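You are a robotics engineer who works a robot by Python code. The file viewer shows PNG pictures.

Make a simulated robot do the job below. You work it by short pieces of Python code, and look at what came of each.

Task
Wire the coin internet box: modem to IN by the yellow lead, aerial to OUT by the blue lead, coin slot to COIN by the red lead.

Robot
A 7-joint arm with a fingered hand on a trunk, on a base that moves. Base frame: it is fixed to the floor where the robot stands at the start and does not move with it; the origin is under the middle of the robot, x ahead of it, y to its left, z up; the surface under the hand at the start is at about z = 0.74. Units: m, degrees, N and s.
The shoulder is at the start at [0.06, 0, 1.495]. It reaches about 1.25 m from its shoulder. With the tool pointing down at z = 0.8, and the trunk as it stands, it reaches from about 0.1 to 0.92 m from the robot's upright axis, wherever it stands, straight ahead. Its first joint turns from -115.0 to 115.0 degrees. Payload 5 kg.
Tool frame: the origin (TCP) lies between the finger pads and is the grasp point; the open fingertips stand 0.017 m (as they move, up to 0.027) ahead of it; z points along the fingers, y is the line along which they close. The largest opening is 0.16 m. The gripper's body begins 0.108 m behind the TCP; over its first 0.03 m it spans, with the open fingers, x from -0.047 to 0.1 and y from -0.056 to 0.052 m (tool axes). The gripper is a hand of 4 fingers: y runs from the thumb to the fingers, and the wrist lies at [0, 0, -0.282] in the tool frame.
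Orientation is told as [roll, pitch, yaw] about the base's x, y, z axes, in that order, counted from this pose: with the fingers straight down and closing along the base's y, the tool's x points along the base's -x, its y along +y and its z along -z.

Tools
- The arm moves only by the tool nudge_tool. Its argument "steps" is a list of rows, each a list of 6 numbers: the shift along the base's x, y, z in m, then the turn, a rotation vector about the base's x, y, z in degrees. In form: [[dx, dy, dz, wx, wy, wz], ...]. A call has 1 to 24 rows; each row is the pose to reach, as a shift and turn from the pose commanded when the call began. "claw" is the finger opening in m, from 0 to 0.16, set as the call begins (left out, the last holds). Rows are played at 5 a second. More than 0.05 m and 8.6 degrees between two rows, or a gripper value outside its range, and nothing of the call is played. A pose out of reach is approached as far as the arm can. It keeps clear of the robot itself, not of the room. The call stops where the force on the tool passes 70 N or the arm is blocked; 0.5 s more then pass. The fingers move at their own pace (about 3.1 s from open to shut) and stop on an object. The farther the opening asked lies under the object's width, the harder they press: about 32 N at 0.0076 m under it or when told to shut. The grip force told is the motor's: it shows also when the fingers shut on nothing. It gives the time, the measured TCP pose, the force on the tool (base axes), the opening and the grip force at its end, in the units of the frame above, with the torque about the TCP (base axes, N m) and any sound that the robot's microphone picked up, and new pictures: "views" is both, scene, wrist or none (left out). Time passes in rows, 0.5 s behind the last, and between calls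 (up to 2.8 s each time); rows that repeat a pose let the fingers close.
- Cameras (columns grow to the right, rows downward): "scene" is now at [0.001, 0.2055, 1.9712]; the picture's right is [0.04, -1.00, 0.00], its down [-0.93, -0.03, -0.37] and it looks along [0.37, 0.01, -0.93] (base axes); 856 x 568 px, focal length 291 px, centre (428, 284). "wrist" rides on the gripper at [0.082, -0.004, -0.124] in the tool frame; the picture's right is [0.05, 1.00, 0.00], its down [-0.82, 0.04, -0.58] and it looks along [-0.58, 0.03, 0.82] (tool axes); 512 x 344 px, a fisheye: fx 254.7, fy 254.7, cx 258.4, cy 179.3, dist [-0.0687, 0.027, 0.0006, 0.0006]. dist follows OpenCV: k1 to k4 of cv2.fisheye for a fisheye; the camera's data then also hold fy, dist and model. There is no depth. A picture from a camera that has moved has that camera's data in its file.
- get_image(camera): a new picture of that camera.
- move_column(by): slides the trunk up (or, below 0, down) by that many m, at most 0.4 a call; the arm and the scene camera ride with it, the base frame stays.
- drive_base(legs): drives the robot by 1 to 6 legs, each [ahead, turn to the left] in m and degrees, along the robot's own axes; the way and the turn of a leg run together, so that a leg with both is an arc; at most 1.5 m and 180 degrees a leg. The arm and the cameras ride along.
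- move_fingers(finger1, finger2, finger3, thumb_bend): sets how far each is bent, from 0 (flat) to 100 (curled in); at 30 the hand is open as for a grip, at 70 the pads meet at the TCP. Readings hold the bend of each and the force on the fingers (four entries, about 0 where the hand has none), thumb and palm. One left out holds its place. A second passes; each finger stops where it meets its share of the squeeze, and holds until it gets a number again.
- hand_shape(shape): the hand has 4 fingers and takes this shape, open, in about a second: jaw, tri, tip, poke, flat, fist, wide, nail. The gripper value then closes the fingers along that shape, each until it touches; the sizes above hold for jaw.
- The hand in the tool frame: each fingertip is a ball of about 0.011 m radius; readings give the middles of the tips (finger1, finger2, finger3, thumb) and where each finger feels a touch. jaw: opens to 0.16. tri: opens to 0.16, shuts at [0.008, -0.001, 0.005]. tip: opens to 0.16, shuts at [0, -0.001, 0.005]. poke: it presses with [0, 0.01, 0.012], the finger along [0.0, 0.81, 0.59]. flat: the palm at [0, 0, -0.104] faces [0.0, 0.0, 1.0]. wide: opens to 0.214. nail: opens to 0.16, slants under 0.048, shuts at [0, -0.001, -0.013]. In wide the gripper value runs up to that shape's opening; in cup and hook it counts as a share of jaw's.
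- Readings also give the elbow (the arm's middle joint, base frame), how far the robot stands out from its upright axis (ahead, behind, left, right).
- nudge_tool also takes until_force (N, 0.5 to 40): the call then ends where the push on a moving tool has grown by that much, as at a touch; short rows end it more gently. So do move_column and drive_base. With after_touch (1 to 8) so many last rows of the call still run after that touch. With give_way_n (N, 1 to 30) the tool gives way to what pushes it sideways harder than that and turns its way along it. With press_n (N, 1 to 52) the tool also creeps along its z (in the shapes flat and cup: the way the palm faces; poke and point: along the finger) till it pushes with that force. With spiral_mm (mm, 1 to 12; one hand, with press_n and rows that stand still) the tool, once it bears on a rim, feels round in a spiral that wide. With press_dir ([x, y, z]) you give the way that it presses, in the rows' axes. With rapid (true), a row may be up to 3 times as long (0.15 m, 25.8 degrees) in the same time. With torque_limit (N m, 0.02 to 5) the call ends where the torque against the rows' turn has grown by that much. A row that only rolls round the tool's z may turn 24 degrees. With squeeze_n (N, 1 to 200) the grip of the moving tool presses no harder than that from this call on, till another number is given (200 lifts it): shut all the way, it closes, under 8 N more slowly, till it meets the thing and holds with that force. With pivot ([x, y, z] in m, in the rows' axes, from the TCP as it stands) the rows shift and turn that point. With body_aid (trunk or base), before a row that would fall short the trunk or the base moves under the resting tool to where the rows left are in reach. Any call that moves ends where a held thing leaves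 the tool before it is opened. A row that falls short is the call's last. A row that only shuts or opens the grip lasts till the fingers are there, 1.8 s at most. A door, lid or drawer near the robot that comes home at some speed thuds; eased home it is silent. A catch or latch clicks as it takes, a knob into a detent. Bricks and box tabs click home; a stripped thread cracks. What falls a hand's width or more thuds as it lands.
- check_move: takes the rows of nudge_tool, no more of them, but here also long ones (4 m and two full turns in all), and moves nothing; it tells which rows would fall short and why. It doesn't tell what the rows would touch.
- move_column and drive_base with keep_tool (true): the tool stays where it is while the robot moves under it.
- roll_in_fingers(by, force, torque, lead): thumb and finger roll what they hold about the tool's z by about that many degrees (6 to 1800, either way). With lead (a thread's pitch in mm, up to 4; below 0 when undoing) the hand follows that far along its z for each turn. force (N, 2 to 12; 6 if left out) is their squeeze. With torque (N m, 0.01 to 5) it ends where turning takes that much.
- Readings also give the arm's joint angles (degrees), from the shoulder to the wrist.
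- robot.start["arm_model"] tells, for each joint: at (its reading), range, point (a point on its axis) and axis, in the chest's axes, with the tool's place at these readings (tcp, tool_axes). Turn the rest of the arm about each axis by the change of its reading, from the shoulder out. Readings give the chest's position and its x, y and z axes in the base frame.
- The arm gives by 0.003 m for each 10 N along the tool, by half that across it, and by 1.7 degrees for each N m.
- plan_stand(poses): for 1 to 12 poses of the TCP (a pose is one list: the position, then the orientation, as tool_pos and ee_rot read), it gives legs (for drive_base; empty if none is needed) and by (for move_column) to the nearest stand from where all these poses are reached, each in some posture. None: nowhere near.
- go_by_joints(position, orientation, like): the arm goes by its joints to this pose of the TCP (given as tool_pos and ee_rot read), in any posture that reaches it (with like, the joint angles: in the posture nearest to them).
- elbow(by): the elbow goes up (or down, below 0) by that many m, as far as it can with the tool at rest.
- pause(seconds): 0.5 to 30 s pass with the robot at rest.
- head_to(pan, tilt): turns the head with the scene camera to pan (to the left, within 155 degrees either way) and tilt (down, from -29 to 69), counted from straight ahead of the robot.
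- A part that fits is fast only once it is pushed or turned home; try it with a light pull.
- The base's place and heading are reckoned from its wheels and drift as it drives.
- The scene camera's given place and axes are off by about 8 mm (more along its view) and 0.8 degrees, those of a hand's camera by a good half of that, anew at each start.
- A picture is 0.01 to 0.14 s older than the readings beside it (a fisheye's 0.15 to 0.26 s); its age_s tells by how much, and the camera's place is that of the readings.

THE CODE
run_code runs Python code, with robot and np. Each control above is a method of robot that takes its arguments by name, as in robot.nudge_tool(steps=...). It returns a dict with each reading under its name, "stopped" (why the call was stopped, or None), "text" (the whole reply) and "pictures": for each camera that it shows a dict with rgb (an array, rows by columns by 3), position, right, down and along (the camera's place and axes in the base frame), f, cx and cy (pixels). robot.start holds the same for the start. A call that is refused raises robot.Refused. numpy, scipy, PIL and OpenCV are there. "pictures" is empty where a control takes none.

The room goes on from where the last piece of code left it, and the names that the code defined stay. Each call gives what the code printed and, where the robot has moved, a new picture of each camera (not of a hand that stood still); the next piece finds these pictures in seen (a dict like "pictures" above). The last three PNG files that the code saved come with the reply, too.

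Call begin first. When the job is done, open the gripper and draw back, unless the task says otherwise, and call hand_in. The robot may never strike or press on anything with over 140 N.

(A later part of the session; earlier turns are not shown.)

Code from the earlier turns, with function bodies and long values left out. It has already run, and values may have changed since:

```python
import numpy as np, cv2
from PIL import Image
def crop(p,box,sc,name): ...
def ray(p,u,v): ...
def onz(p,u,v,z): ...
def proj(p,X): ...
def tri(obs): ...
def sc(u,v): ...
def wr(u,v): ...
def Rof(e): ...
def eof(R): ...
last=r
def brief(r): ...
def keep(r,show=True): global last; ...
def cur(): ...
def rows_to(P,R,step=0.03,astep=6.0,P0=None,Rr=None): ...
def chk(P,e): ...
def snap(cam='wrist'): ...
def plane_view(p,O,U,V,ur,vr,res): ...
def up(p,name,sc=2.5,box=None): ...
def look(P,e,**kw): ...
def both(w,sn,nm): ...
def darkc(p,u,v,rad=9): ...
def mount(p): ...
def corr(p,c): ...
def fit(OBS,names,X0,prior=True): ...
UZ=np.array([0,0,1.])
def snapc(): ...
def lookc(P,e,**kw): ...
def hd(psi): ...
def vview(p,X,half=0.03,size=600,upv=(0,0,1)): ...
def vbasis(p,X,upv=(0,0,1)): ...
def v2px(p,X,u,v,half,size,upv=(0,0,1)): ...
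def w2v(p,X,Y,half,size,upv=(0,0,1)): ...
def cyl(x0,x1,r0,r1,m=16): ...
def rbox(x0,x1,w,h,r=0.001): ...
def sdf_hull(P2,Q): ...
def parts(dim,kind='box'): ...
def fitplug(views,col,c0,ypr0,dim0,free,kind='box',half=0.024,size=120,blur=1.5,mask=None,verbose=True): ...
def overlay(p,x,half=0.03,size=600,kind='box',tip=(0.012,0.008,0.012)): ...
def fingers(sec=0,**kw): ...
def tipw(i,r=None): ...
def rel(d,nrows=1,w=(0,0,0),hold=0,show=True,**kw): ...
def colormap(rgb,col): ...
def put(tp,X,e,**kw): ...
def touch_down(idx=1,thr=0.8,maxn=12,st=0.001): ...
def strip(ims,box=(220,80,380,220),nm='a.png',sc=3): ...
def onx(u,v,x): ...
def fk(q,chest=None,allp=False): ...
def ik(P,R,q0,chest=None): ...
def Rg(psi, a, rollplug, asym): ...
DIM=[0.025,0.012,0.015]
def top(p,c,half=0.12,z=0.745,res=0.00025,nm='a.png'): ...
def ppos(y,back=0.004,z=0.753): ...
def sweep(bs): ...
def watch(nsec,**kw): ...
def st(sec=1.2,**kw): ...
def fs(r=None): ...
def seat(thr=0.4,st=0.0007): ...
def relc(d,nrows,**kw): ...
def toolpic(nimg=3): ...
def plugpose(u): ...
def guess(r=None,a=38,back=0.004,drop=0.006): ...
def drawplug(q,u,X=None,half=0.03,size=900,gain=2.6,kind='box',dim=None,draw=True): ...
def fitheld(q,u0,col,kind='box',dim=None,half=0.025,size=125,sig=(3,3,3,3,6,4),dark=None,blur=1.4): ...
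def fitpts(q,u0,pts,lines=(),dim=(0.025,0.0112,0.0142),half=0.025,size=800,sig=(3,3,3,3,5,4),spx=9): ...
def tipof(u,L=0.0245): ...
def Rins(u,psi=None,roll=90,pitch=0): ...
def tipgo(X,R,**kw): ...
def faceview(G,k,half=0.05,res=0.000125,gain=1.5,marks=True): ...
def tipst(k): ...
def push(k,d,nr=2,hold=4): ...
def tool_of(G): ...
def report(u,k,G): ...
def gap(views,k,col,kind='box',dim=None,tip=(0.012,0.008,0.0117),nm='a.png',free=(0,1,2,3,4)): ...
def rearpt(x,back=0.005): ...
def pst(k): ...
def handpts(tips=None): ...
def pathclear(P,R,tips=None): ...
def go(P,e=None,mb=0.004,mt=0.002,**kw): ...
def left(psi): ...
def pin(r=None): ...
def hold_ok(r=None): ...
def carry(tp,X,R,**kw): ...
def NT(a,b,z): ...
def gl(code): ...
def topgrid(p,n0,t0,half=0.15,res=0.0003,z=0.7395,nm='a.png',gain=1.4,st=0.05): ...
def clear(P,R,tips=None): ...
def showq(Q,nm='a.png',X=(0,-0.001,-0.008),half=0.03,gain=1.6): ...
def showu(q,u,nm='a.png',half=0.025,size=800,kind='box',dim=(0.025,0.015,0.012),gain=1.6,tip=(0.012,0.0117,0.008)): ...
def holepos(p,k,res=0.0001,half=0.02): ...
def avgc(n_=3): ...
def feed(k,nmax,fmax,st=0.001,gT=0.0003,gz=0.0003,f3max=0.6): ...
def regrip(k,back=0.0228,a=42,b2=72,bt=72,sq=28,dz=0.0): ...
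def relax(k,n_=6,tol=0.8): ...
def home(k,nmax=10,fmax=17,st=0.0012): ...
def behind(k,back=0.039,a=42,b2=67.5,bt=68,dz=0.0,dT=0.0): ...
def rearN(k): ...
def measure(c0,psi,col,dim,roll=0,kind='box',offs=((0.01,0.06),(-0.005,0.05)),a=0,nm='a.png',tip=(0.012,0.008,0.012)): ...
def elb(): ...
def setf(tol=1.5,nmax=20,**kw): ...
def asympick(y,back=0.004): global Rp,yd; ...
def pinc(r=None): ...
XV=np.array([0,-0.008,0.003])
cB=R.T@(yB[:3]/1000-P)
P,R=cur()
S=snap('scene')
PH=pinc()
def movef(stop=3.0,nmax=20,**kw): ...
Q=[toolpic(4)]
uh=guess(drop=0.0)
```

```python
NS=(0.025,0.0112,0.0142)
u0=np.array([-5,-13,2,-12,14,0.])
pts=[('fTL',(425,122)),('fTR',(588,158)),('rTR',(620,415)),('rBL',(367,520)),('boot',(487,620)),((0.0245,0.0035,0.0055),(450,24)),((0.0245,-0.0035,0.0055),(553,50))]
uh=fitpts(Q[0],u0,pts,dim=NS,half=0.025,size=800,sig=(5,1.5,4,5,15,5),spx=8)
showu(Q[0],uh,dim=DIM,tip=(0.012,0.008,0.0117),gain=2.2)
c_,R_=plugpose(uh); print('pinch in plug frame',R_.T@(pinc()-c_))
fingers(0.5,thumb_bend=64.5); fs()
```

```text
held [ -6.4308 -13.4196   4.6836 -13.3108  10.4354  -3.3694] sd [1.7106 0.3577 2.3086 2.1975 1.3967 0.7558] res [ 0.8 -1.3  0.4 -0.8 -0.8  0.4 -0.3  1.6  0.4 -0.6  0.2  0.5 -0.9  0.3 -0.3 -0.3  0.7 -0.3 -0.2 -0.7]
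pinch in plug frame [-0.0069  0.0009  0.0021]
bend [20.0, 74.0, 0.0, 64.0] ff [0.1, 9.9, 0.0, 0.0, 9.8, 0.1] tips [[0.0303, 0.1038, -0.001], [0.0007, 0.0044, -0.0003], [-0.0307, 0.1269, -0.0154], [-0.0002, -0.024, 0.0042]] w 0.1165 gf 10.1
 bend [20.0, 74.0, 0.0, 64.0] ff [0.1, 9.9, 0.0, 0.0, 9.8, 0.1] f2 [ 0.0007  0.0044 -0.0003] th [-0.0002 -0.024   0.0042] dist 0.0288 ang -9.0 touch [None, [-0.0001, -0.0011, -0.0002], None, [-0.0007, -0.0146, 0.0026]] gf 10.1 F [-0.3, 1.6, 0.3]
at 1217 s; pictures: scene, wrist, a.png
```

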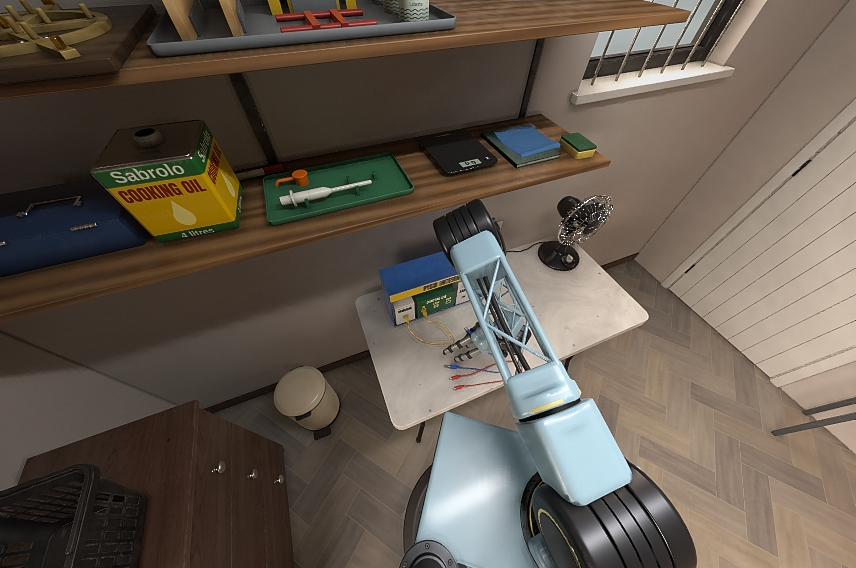

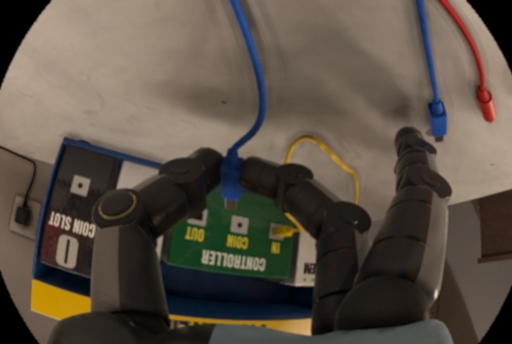

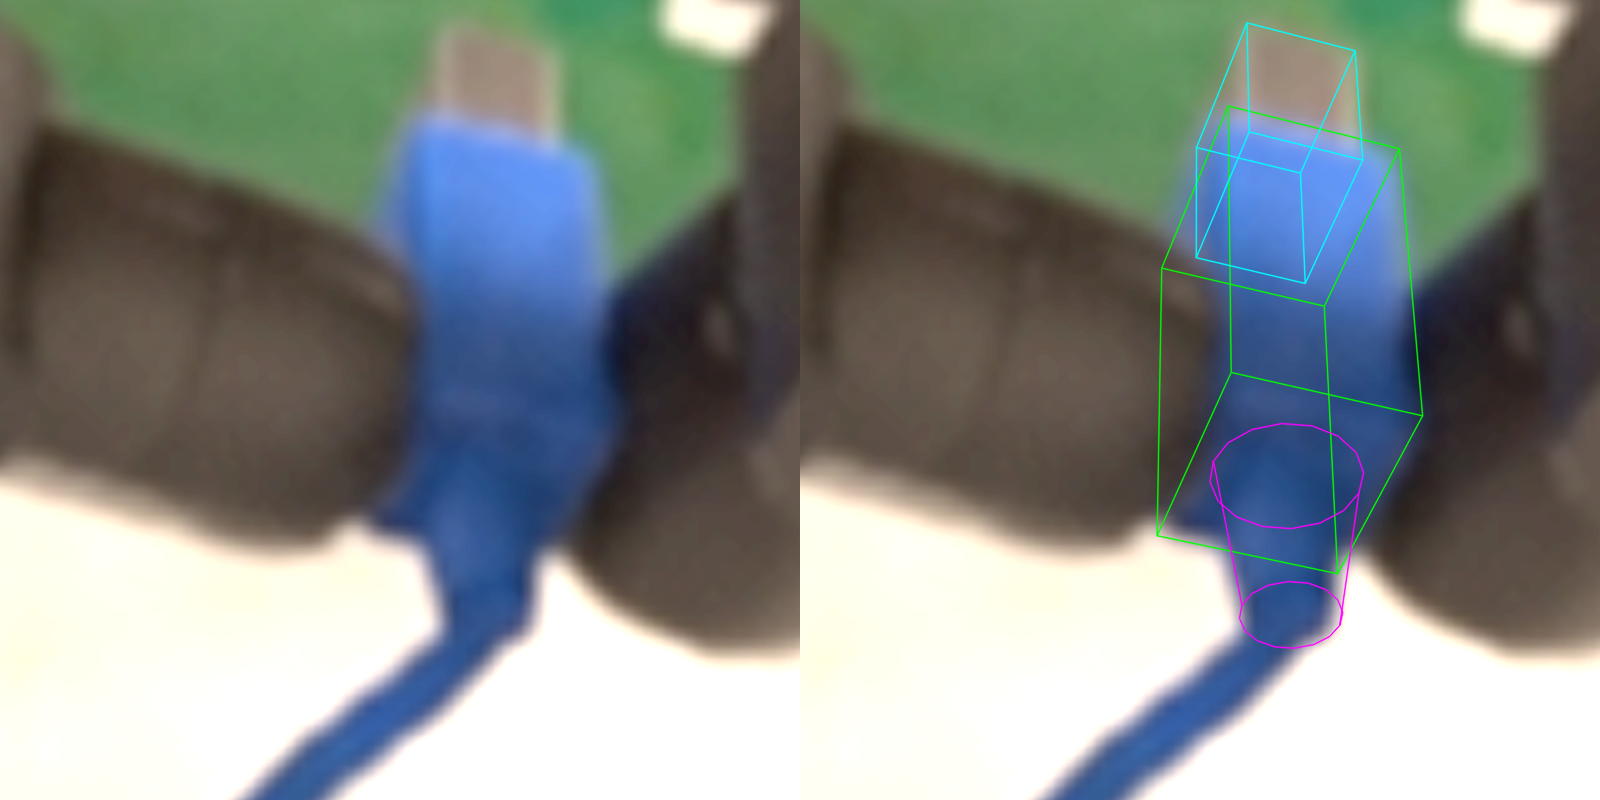

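```python
movef(finger1=0,nmax=8)
if min(last['finger forces'][1],last['finger forces'][4])<6: fingers(0.5,thumb_bend=64.5); fs()
PH=pinc(); V=[]
RD=(0.027,0.012,0.012)
for X,R in ((NT(0.385,0.005,0.83),Rg(105,15,0,-5)),(NT(0.38,-0.02,0.81),Rg(120,20,0,-8))):
    carry(PH,X,R,step=0.012,astep=4,show=False); keep(robot.pause(seconds=0.6),False); V.append(avgc(2)); fs()
r1=fitplug(V,'red',NT(0.3705,-0.001,0.7455),[120,0,0],RD,[0,1,3,6,7],kind='cyl')
Image.fromarray(np.hstack([overlay(p,r1,size=600,kind='cyl',tip=(0.009,0.0055,0.0055)) for p in V])).save('a.png'); elb()
```

```text
bend [5.0, 75.0, 0.0, 63.0] ff [0.0, 7.2, 0.0, 0.0, 7.2, 0.1] f2 [-0.0001  0.0017 -0.0019] th [-0.0004 -0.0272  0.0054] dist 0.0298 ang -14.2 touch [None, [0.0004, -0.0052, -0.0003], None, [-0.0002, -0.0168, 0.0023]] gf 7.1 F [-0.3, -0.4, 0.1]
 bend [2.0, 74.0, 0.0, 65.0] ff [0.1, 8.5, 0.0, 0.0, 8.5, 0.1] f2 [-0.0006  0.0034 -0.0005] th [ 0.     -0.0244  0.0048] dist 0.0283 ang -10.8 touch [None, [-0.0002, -0.0019, -0.0008], None, [-0.0003, -0.0145, 0.0028]] gf 8.3 F [-0.2, 0.3, -0.6]
 bend [2.0, 74.0, 0.0, 64.0] ff [0.0, 4.7, 0.0, 0.0, 4.6, 0.0] f2 [-0.0001  0.002  -0.0009] th [ 0.     -0.0269  0.0058] dist 0.0297 ang -13.1 touch [None, [0.0005, -0.0044, 0.0012], None, [0.0002, -0.0172, 0.0025]] gf 5.1 F [0.5, 0.3, 0.6]
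 bend [2.0, 75.0, 0.0, 63.0] ff [0.1, 5.0, 0.1, 0.0, 5.0, 0.1] f2 [-0.0001  0.002  -0.0009] th [-0.0008 -0.0278  0.0041] dist 0.0302 ang -9.5 touch [None, [0.0001, -0.0051, 0.0004], None, [-0.0008, -0.0177, 0.0019]] gf 4.8 F [-0.4, 0.2, 0.4]
 bend [2.0, 74.0, 0.0, 65.0] ff [0.1, 9.0, 0.0, 0.0, 9.0, 0.0] f2 [-0.0008  0.0025 -0.0001] th [ 0.     -0.025   0.0047] dist 0.0279 ang -9.9 touch [None, [-0.0002, -0.0025, 0.0023], None, [-0.0002, -0.0147, 0.0027]] gf 9.3 F [0.2, 0.1, 0.0]
 bend [2.0, 74.0, 0.0, 64.0] ff [0.1, 4.3, 0.0, 0.0, 4.0, 0.1] f2 [0.0005 0.0033 0.0005] th [ 0.0003 -0.0272  0.0054] dist 0.0309 ang -9.1 touch [None, [0.0004, -0.0043, 0.0008], None, [0.0001, -0.0165, 0.0036]] gf 4.4 F [0.1, -0.2, -0.5]
 bend [2.0, 75.0, 0.0, 61.0] ff [0.1, 3.3, 0.0, 0.1, 3.4, 0.0] f2 [-0.0002 -0.0006 -0.0023] th [ 0.     -0.0303  0.0046] dist 0.0305 ang -13.1 touch [None, [0.0005, -0.0054, 0.0001], None, [0.0005, -0.0194, 0.0016]] gf 3.0 F [0.3, -1.6, 0.4]
 bend [2.0, 75.0, 0.0, 62.0] ff [0.1, 3.9, 0.0, 0.0, 3.9, 0.0] f2 [-0.0006  0.0008 -0.0016] th [-0.0001 -0.0285  0.005 ] dist 0.03 ang -12.7 touch [None, [0.0005, -0.0062, -0.0001], None, [0.0003, -0.0188, 0.0021]] gf 4.0 F [-0.4, -0.3, -0.1]
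bend [2.0, 74.0, 0.0, 65.0] ff [0.0, 7.1, 0.0, 0.1, 7.1, 0.0] tips [[0.0296, 0.1229, -0.0132], [-0.0003, 0.0022, -0.0005], [-0.0307, 0.1269, -0.0154], [-0.0005, -0.0263, 0.0058]] w 0.1385 gf 7.0
 bend [2.0, 74.0, 0.0, 65.0] ff [0.0, 7.1, 0.0, 0.1, 7.1, 0.0] f2 [-0.0003  0.0022 -0.0005] th [-0.0005 -0.0263  0.0058] dist 0.0292 ang -12.5 touch [None, [0.0003, -0.004, 0.0012], None, [-0.0006, -0.0172, 0.0035]] gf 7.0 F [-1.3, 0.6, -0.3]
 bend [2.0, 74.0, 0.0, 65.0] ff [0.0, 7.0, 0.0, 0.0, 7.1, 0.1] f2 [-0.0003  0.0022 -0.0005] th [-0.0005 -0.0263  0.0058] dist 0.0292 ang -12.5 touch [None, [0.0002, -0.0039, 0.0013], None, [0.0003, -0.0165, 0.0039]] gf 6.7 F [0.1, -0.9, -1.1]
 bend [2.0, 74.0, 0.0, 65.0] ff [0.0, 7.0, 0.1, 0.0, 7.1, 0.0] f2 [-0.0003  0.0022 -0.0005] th [-0.0005 -0.0263  0.0058] dist 0.0292 ang -12.5 touch [None, [0.0003, -0.0043, 0.0007], None, [-0.0003, -0.0175, 0.004]] gf 7.1 F [-1.4, 0.9, 0.0]
fit c [294.6891 225.3132 745.5   ] ypr [119.9508   0.       0.    ] dim [23.8537 12.285  12.    ] rms 0.3300706838482565
elbow N,T,z 0.415 -0.172 1.455 joints [-55.0, 75.7, -31.9, 128.6, -58.0, -58.8, -110.7]
at 1233 s; pictures: scene, wrist, a.png
```

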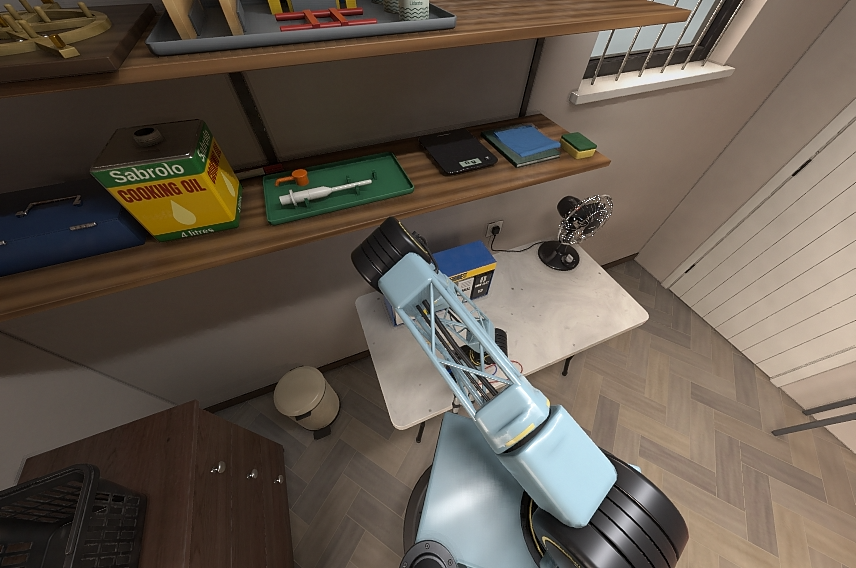

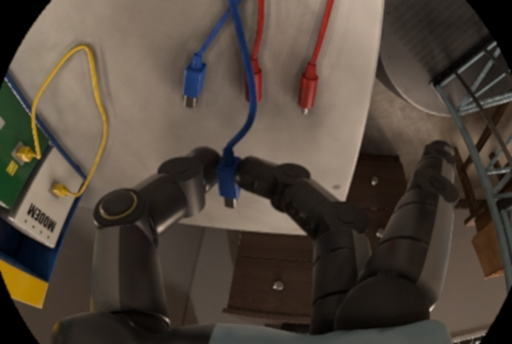

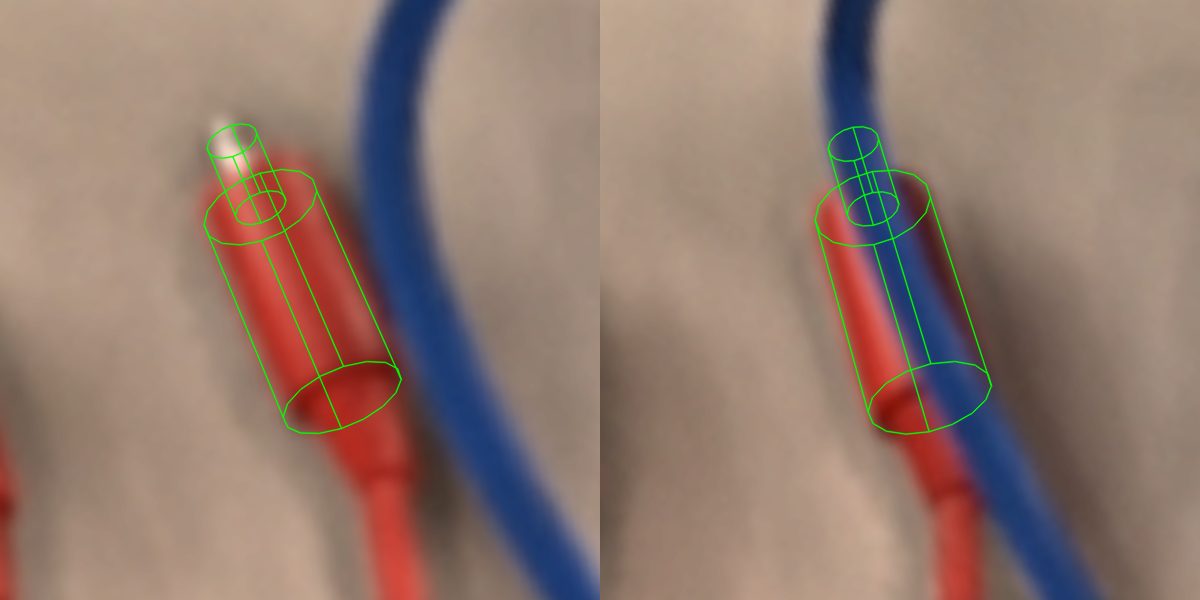

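```python
r1=fitplug(V[:1],'red',r1[:3]/1000,[120,0,0],RD,[0,1,3,6,7],kind='cyl')
Image.fromarray(np.hstack([overlay(p,r1,size=600,kind='cyl',tip=(0.009,0.0055,0.0055)) for p in V])).save('a.png')
PH=pinc()
XR=r1[:3]/1000+hd(r1[3])*(r1[6]/2000+0.004)
for a in (35,52):
    R=Rg(r1[3],a,0,-11); X=XR.copy(); X[2]=0.7605
    print(a,clear(X-R@PH,R)); chk(X-R@PH,R)
print(robot.start['arm_model'])
```

```text
fit c [295.0093 226.0142 745.5   ] ypr [120.0619   0.       0.    ] dim [25.4031 12.93   12.    ] rms 0.11337428732610623
35 ((0.2434, 'thk'), (0.0077, 'th'))
every row is in reach
fingertips at the last pose, as now bent (base frame): [[0.18, 0.156, 0.734], [0.276, 0.233, 0.76], [0.153, 0.196, 0.771], [0.301, 0.248, 0.759]]
52 ((0.2452, 'thk'), (0.0051, 'cam'))
every row is in reach
fingertips at the last pose, as now bent (base frame): [[0.176, 0.163, 0.73], [0.276, 0.233, 0.76], [0.156, 0.192, 0.779], [0.301, 0.248, 0.759]]
{'at': [7.0, 35.93, -1.92, 116.58, 2.5, 27.53, -100.78], 'range': [[-112.0, 112.0], [-18.0, 155.0], [-147.0, 147.0], [2.0, 147.0], [-164.0, 164.0], [-115.0, 115.0], [-172.0, 172.0]], 'point': [[0.0599, -0.0001, -0.0999], [0.0599, -0.0001, 0.0001], [0.1471, -0.0108, 0.1214], [0.3851, -0.0415, 0.379], [0.49, -0.0595, 0.2682], [0.6323, -0.0864, -0.0096], [0.6323, -0.0864, -0.0796]], 'axis': [[0.0001, 0.0001, -1.0], [0.1219, 0.9925, 0.0001], [0.5823, -0.0716, 0.8098], [0.1488, 0.9887, -0.0196], [0.4542, -0.086, -0.8867], [0.187, 0.9824, 0.0005], [0.0001, 0.0005, -1.0]], 'slides': [False, False, False, False, False, False, False], 'tcp': [0.6324, -0.0863, -0.2914], 'tool_axes': [[-1.0, 0.0001, -0.0001], [0.0001, 1.0, 0.0005], [0.0001, 0.0005, -1.0]]}
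at 1233 s; pictures: scene, wrist, a.png
```

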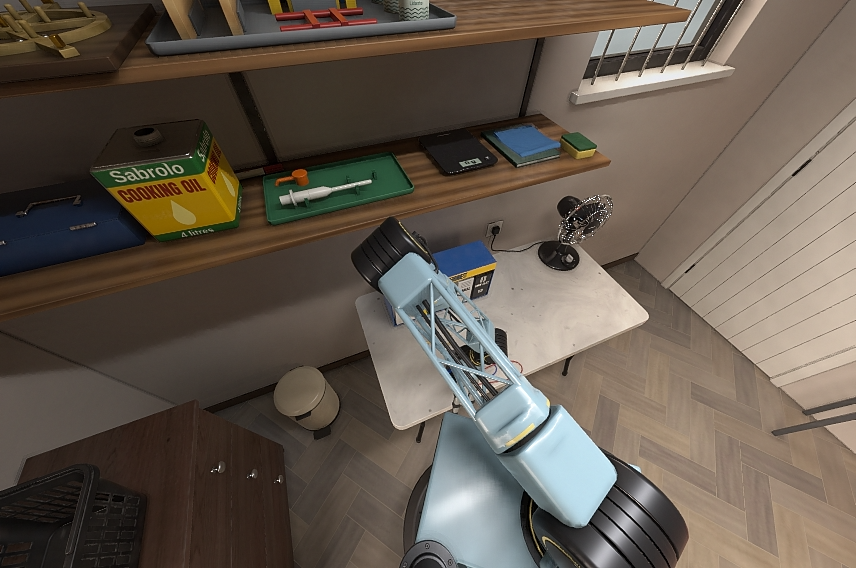

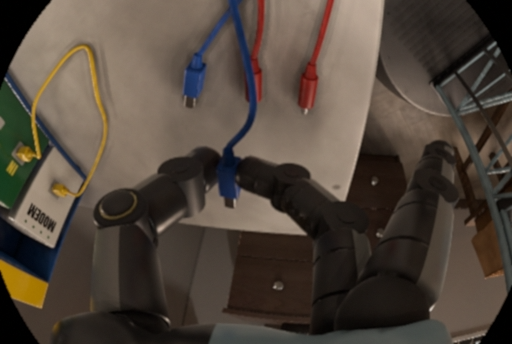

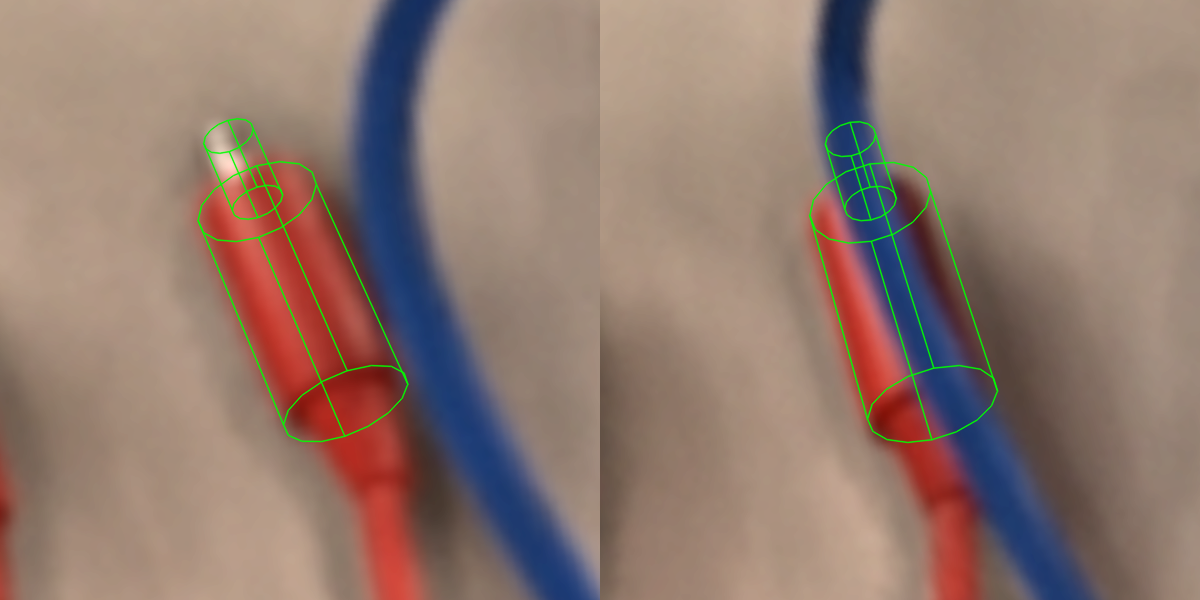

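```python
X=XR.copy(); X[2]=0.775
carry(PH,X,Rg(r1[3],24,0,-11),step=0.008,astep=3,show=False)
Q=[]
X[2]=0.7608
for a in (24,33,42,50):
    r=put(PH,X,Rg(r1[3],a,0,-11),mt=-0.002,astep=1.5,step=0.002,show=False,until_force=4.5)
    if r['stopped']: print(r['stopped'])
    rel([0,0,0],hold=2,show=False); print(a,tipw(1)[2].round(4),tipw(3)[2].round(4),last.get('mean force')); fs()
    Q.append(toolpic(2))
    if not hold_ok() or r['stopped']: break
showq(Q,X=XV,gain=2.2)
```

```text
24 0.7601 0.7594 [-0.07, 0.17, 0.53]
 bend [2.0, 74.0, 0.0, 65.0] ff [0.0, 7.1, 0.0, 0.0, 7.2, 0.0] f2 [-0.0003  0.0022 -0.0005] th [-0.0005 -0.0263  0.0058] dist 0.0292 ang -12.5 touch [None, [0.0004, -0.0043, 0.0008], None, [0.0, -0.0173, 0.004]] gf 6.8 F [0.2, -0.1, 1.7]
33 0.7617 0.7611 [0.35, -0.05, 0.53]
 bend [2.0, 74.0, 0.0, 65.0] ff [0.0, 7.1, 0.1, 0.0, 7.1, 0.0] f2 [-0.0003  0.0022 -0.0005] th [-0.0005 -0.0263  0.0058] dist 0.0292 ang -12.5 touch [None, [0.0005, -0.0041, 0.0008], None, [0.0006, -0.0167, 0.0035]] gf 6.9 F [-0.3, 0.4, 1.2]
42 0.7619 0.7615 [0.3, 0.43, 2.14]
 bend [2.0, 74.0, 0.0, 65.0] ff [0.0, 7.9, 0.0, 0.1, 7.3, 0.0] f2 [-0.0003  0.0022 -0.0005] th [-0.0005 -0.0263  0.0058] dist 0.0292 ang -12.5 touch [None, [-0.0006, -0.0044, 0.0023], None, [-0.0008, -0.0174, 0.0039]] gf 7.8 F [1.4, -0.1, 2.4]
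50 0.7615 0.7612 [0.45, 0.17, 2.64]
 bend [2.0, 74.0, 0.0, 65.0] ff [0.0, 9.3, 0.1, 0.1, 7.4, 0.0] f2 [-0.0003  0.0022 -0.0005] th [-0.0005 -0.0263  0.0058] dist 0.0292 ang -12.5 touch [None, [-0.0013, -0.003, 0.0032], None, [0.0001, -0.017, 0.0047]] gf 8.6 F [-0.1, -0.7, 3.3]
at 1244 s; pictures: scene, wrist, a.png
```

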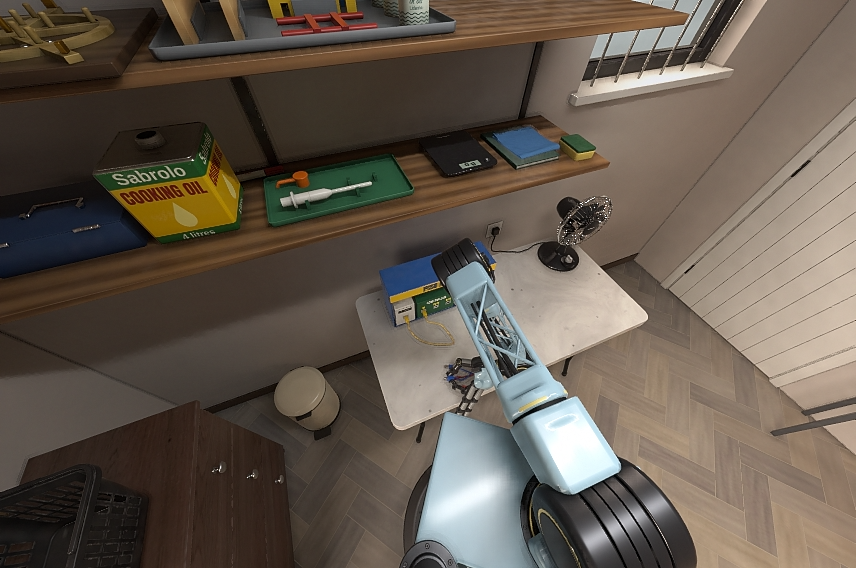

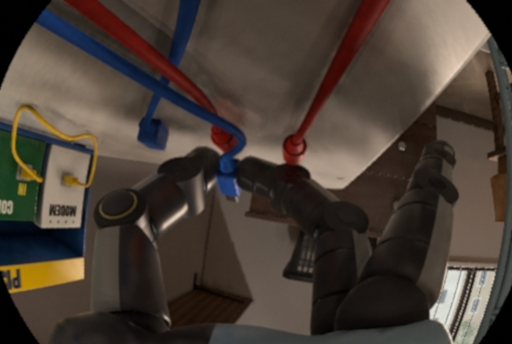

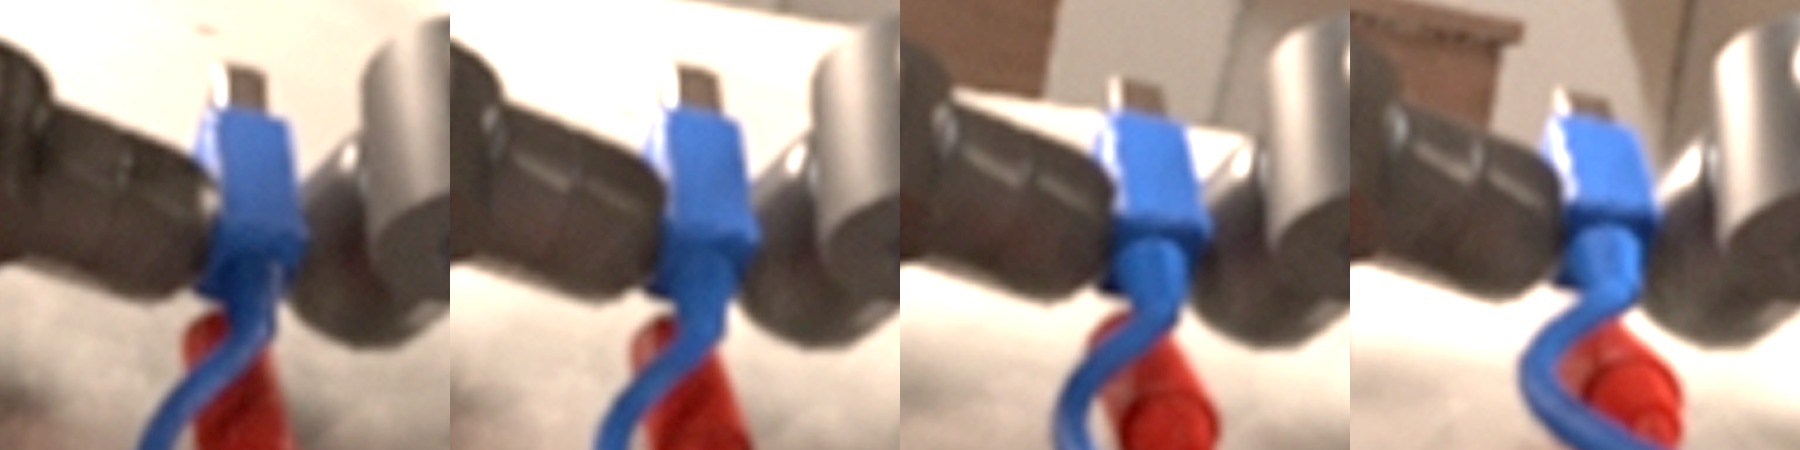

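```python
Q=[toolpic(4)]
ut=np.array([-4.5,-11.5,6,-12,26,-2.])
showu(Q[0],ut,dim=DIM,tip=(0.012,0.008,0.0117),gain=2.0)
Image.fromarray(np.clip(cv2.resize(Q[0]['rgb'][60:260,120:400],None,fx=5,fy=5,interpolation=cv2.INTER_CUBIC)*1.8,0,255).astype(np.uint8)).save('b.png')
```

```text
at 1244 s; pictures: a.png, b.png
```

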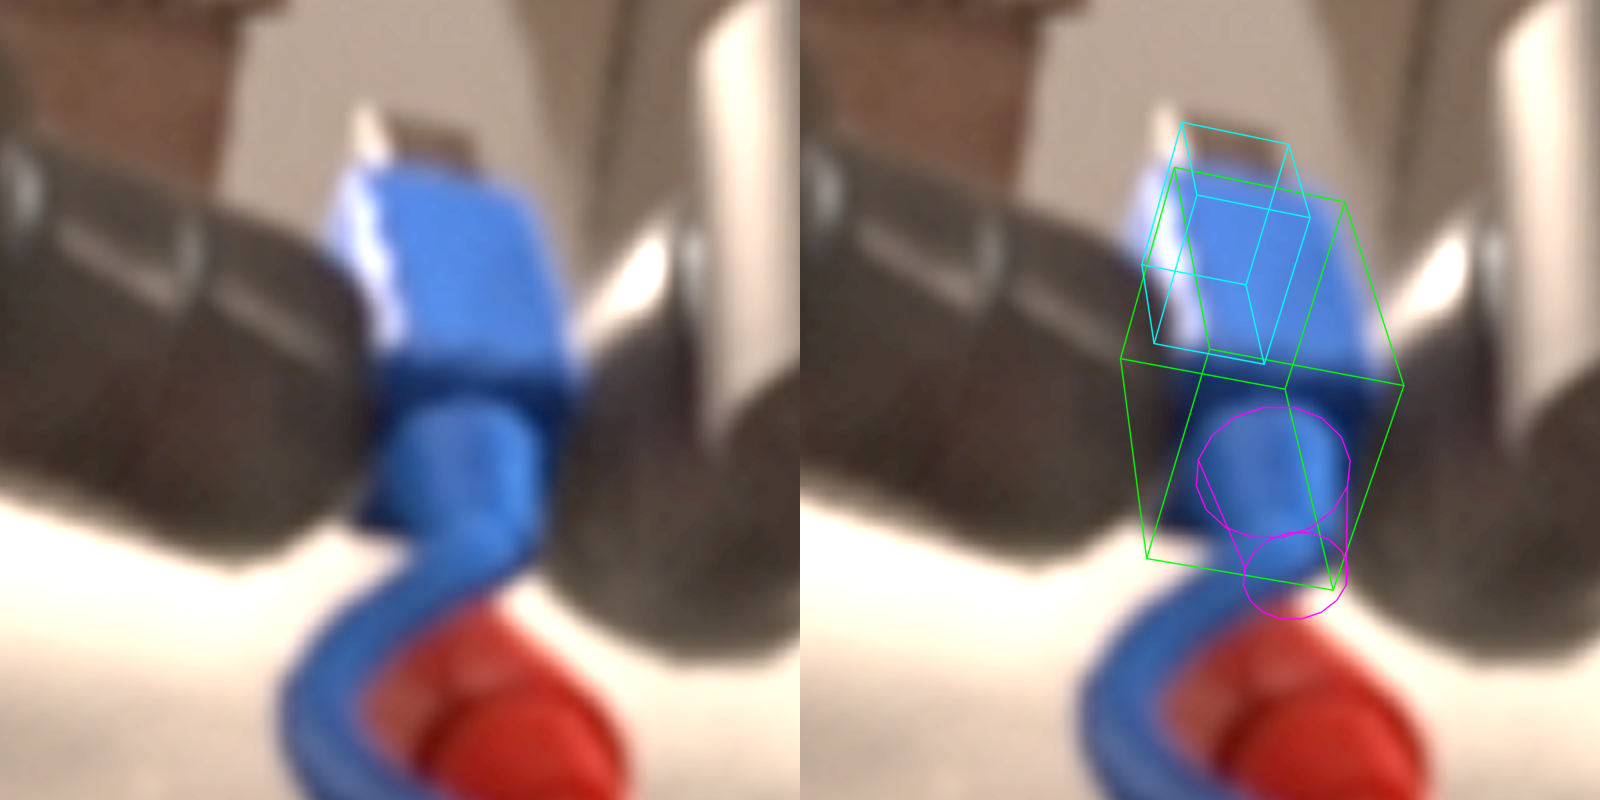

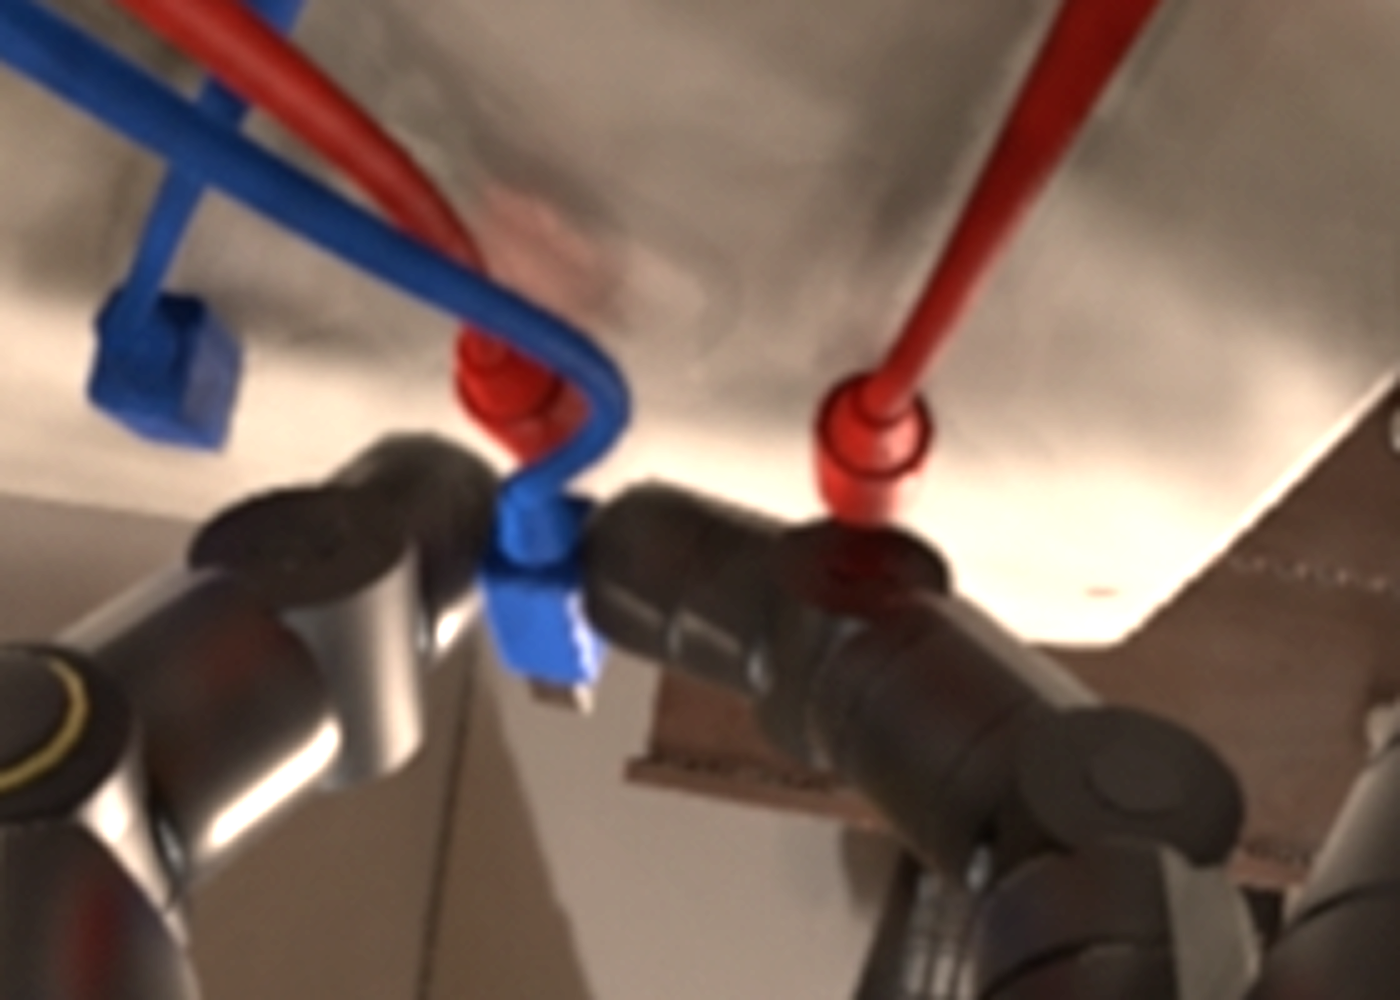

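```python
X=XR-hd(r1[3])*0.002; X[2]=0.7612
Q=[]
for a,z in ((50,0.7612),(52,0.7595),(53,0.7582)):
    X[2]=z
    r=put(PH,X,Rg(r1[3],a,0,-4),mt=-0.002,astep=1.5,step=0.001,show=False,until_force=4.5)
    if r['stopped']: print(r['stopped'])
    rel([0,0,0],hold=2,show=False); print(a,tipw(1)[2].round(4),tipw(3)[2].round(4),last.get('mean force'),last['moment']); fs()
    Q.append(toolpic(2))
    if not hold_ok() or r['stopped']: break
showq(Q,X=XV,gain=2.2)
```

```text
50 0.7601 0.758 [0.01, -0.41, 0.99] [-0.01, 0.0, -0.02]
 bend [2.0, 74.0, 0.0, 65.0] ff [0.1, 9.9, 0.0, 0.0, 9.3, 0.1] f2 [0.0001 0.0033 0.0001] th [ 0.0002 -0.0246  0.005 ] dist 0.0283 ang -10.0 touch [None, [0.0001, -0.0031, 0.0011], None, [0.0, -0.0147, 0.0028]] gf 9.5 F [0.4, -0.7, 0.8]
52 0.7614 0.7596 [-0.12, 0.21, 0.88] [-0.01, -0.02, 0.02]
 bend [2.0, 74.0, 0.0, 65.0] ff [0.1, 10.0, 0.0, 0.0, 9.2, 0.1] f2 [0.0001 0.0033 0.0001] th [ 0.0002 -0.0246  0.005 ] dist 0.0283 ang -10.0 touch [None, [0.0007, -0.0024, 0.0006], None, [-0.0006, -0.0148, 0.0029]] gf 9.8 F [0.2, 0.3, -0.4]
53 0.7583 0.7569 [-0.62, 0.66, 2.25] [0.0, -0.04, 0.0]
 bend [2.0, 73.0, 0.0, 65.0] ff [0.0, 9.5, 0.0, 0.0, 8.7, 0.1] f2 [0.0001 0.0033 0.0001] th [-0.0002 -0.024   0.0048] dist 0.0277 ang -9.8 touch [None, [0.0, -0.0023, 0.0011], None, [-0.0001, -0.0152, 0.0027]] gf 8.9 F [-1.4, 0.8, 2.5]
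at 1250 s; pictures: scene, wrist, a.png
```

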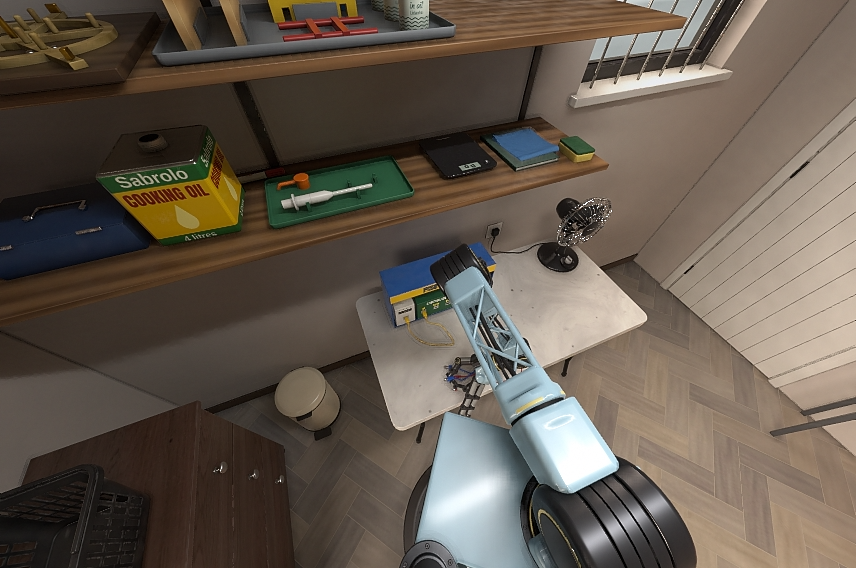

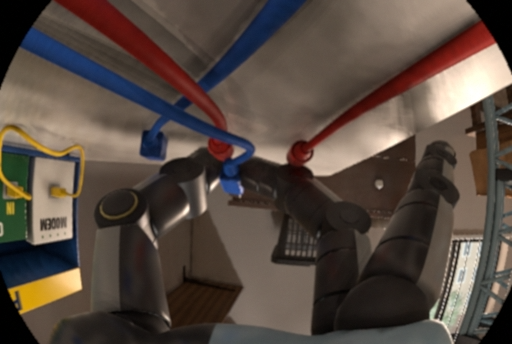

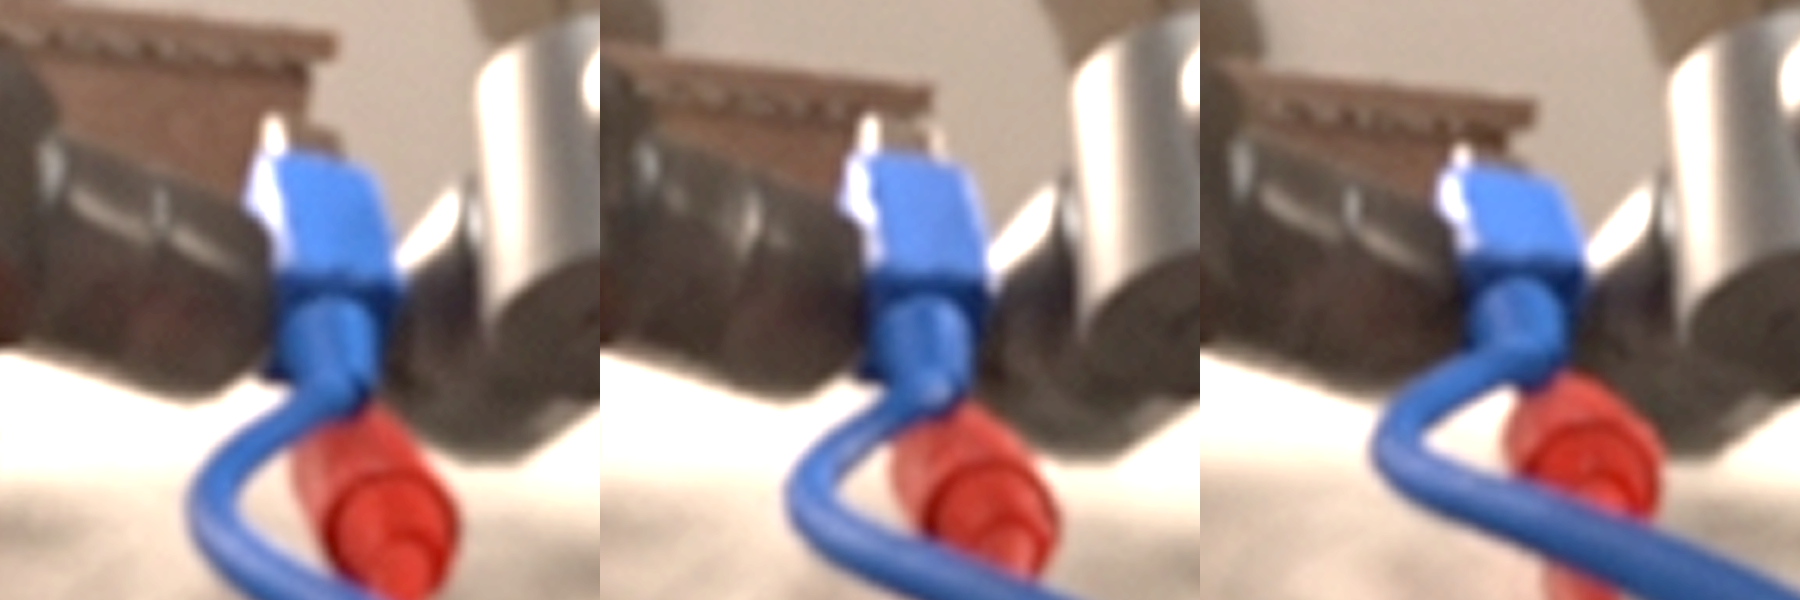

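```python
rel(hd(r1[3])*0.002,2,hold=1,show=False); fs()
relc(UZ*0.01,4,show=False,mt=-0.004)
PH=pinc()
X=XR.copy(); X[2]=0.80
carry(PH,X,Rg(r1[3]-5,40,0,-6),step=0.008,astep=3,show=False)
carry(PH,NT(0.49,0.13,0.80),Rg(62,36,0,-6),step=0.012,astep=4,show=False); keep(robot.pause(seconds=0.5),False); fs()
Q=[toolpic(4)]
def movef(stop=2.5,nmax=20,tol=2.5,**kw):
    idx={'finger1':0,'finger2':1,'finger3':2,'thumb_bend':3}
    for i in range(nmax):
        r=robot.move_fingers(**kw); keep(r,False); print(r['bend'],r['finger forces'],r['fingertips'][1],r['fingertips'][3])
        if all(abs(r['bend'][idx[k]]-v)<=tol for k,v in kw.items()): return True
        if min(r['finger forces'][1],r['finger forces'][4])<stop: print('weak hold'); return False
ut=np.array([-4.,-10.5,7,-11,35,0.])
showu(Q[0],ut,dim=DIM,tip=(0.012,0.008,0.0117),gain=2.0); elb()
```

```text
bend [2.0, 73.0, 0.0, 65.0] ff [0.1, 9.1, 0.0, 0.1, 8.9, 0.0] f2 [0.0001 0.0033 0.0001] th [-0.0002 -0.024   0.0048] dist 0.0277 ang -9.8 touch [None, [0.0004, -0.0021, 0.0013], None, [0.0001, -0.0147, 0.0025]] gf 9.0 F [-0.6, -0.2, 0.1]
 bend [2.0, 73.0, 0.0, 65.0] ff [0.0, 9.0, 0.0, 0.1, 8.9, 0.0] f2 [0.0001 0.0033 0.0001] th [-0.0002 -0.024   0.0048] dist 0.0277 ang -9.8 touch [None, [0.0002, -0.002, 0.0017], None, [-0.0001, -0.0154, 0.0029]] gf 8.6 F [0.0, -0.2, -0.6]
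 bend [1.0, 73.0, 0.0, 65.0] ff [0.1, 9.1, 0.1, 0.1, 9.0, 0.0] f2 [0.0001 0.0033 0.0001] th [-0.0002 -0.024   0.0048] dist 0.0277 ang -9.8 touch [None, [-0.0001, -0.0023, 0.0011], None, [-0.0001, -0.0146, 0.0034]] gf 8.5 F [0.4, 0.3, -0.2]
elbow N,T,z 0.433 -0.006 1.446 joints [-34.6, 77.4, -24.1, 119.2, -37.2, -61.4, -81.7]
at 1258 s; pictures: scene, wrist, a.png
```

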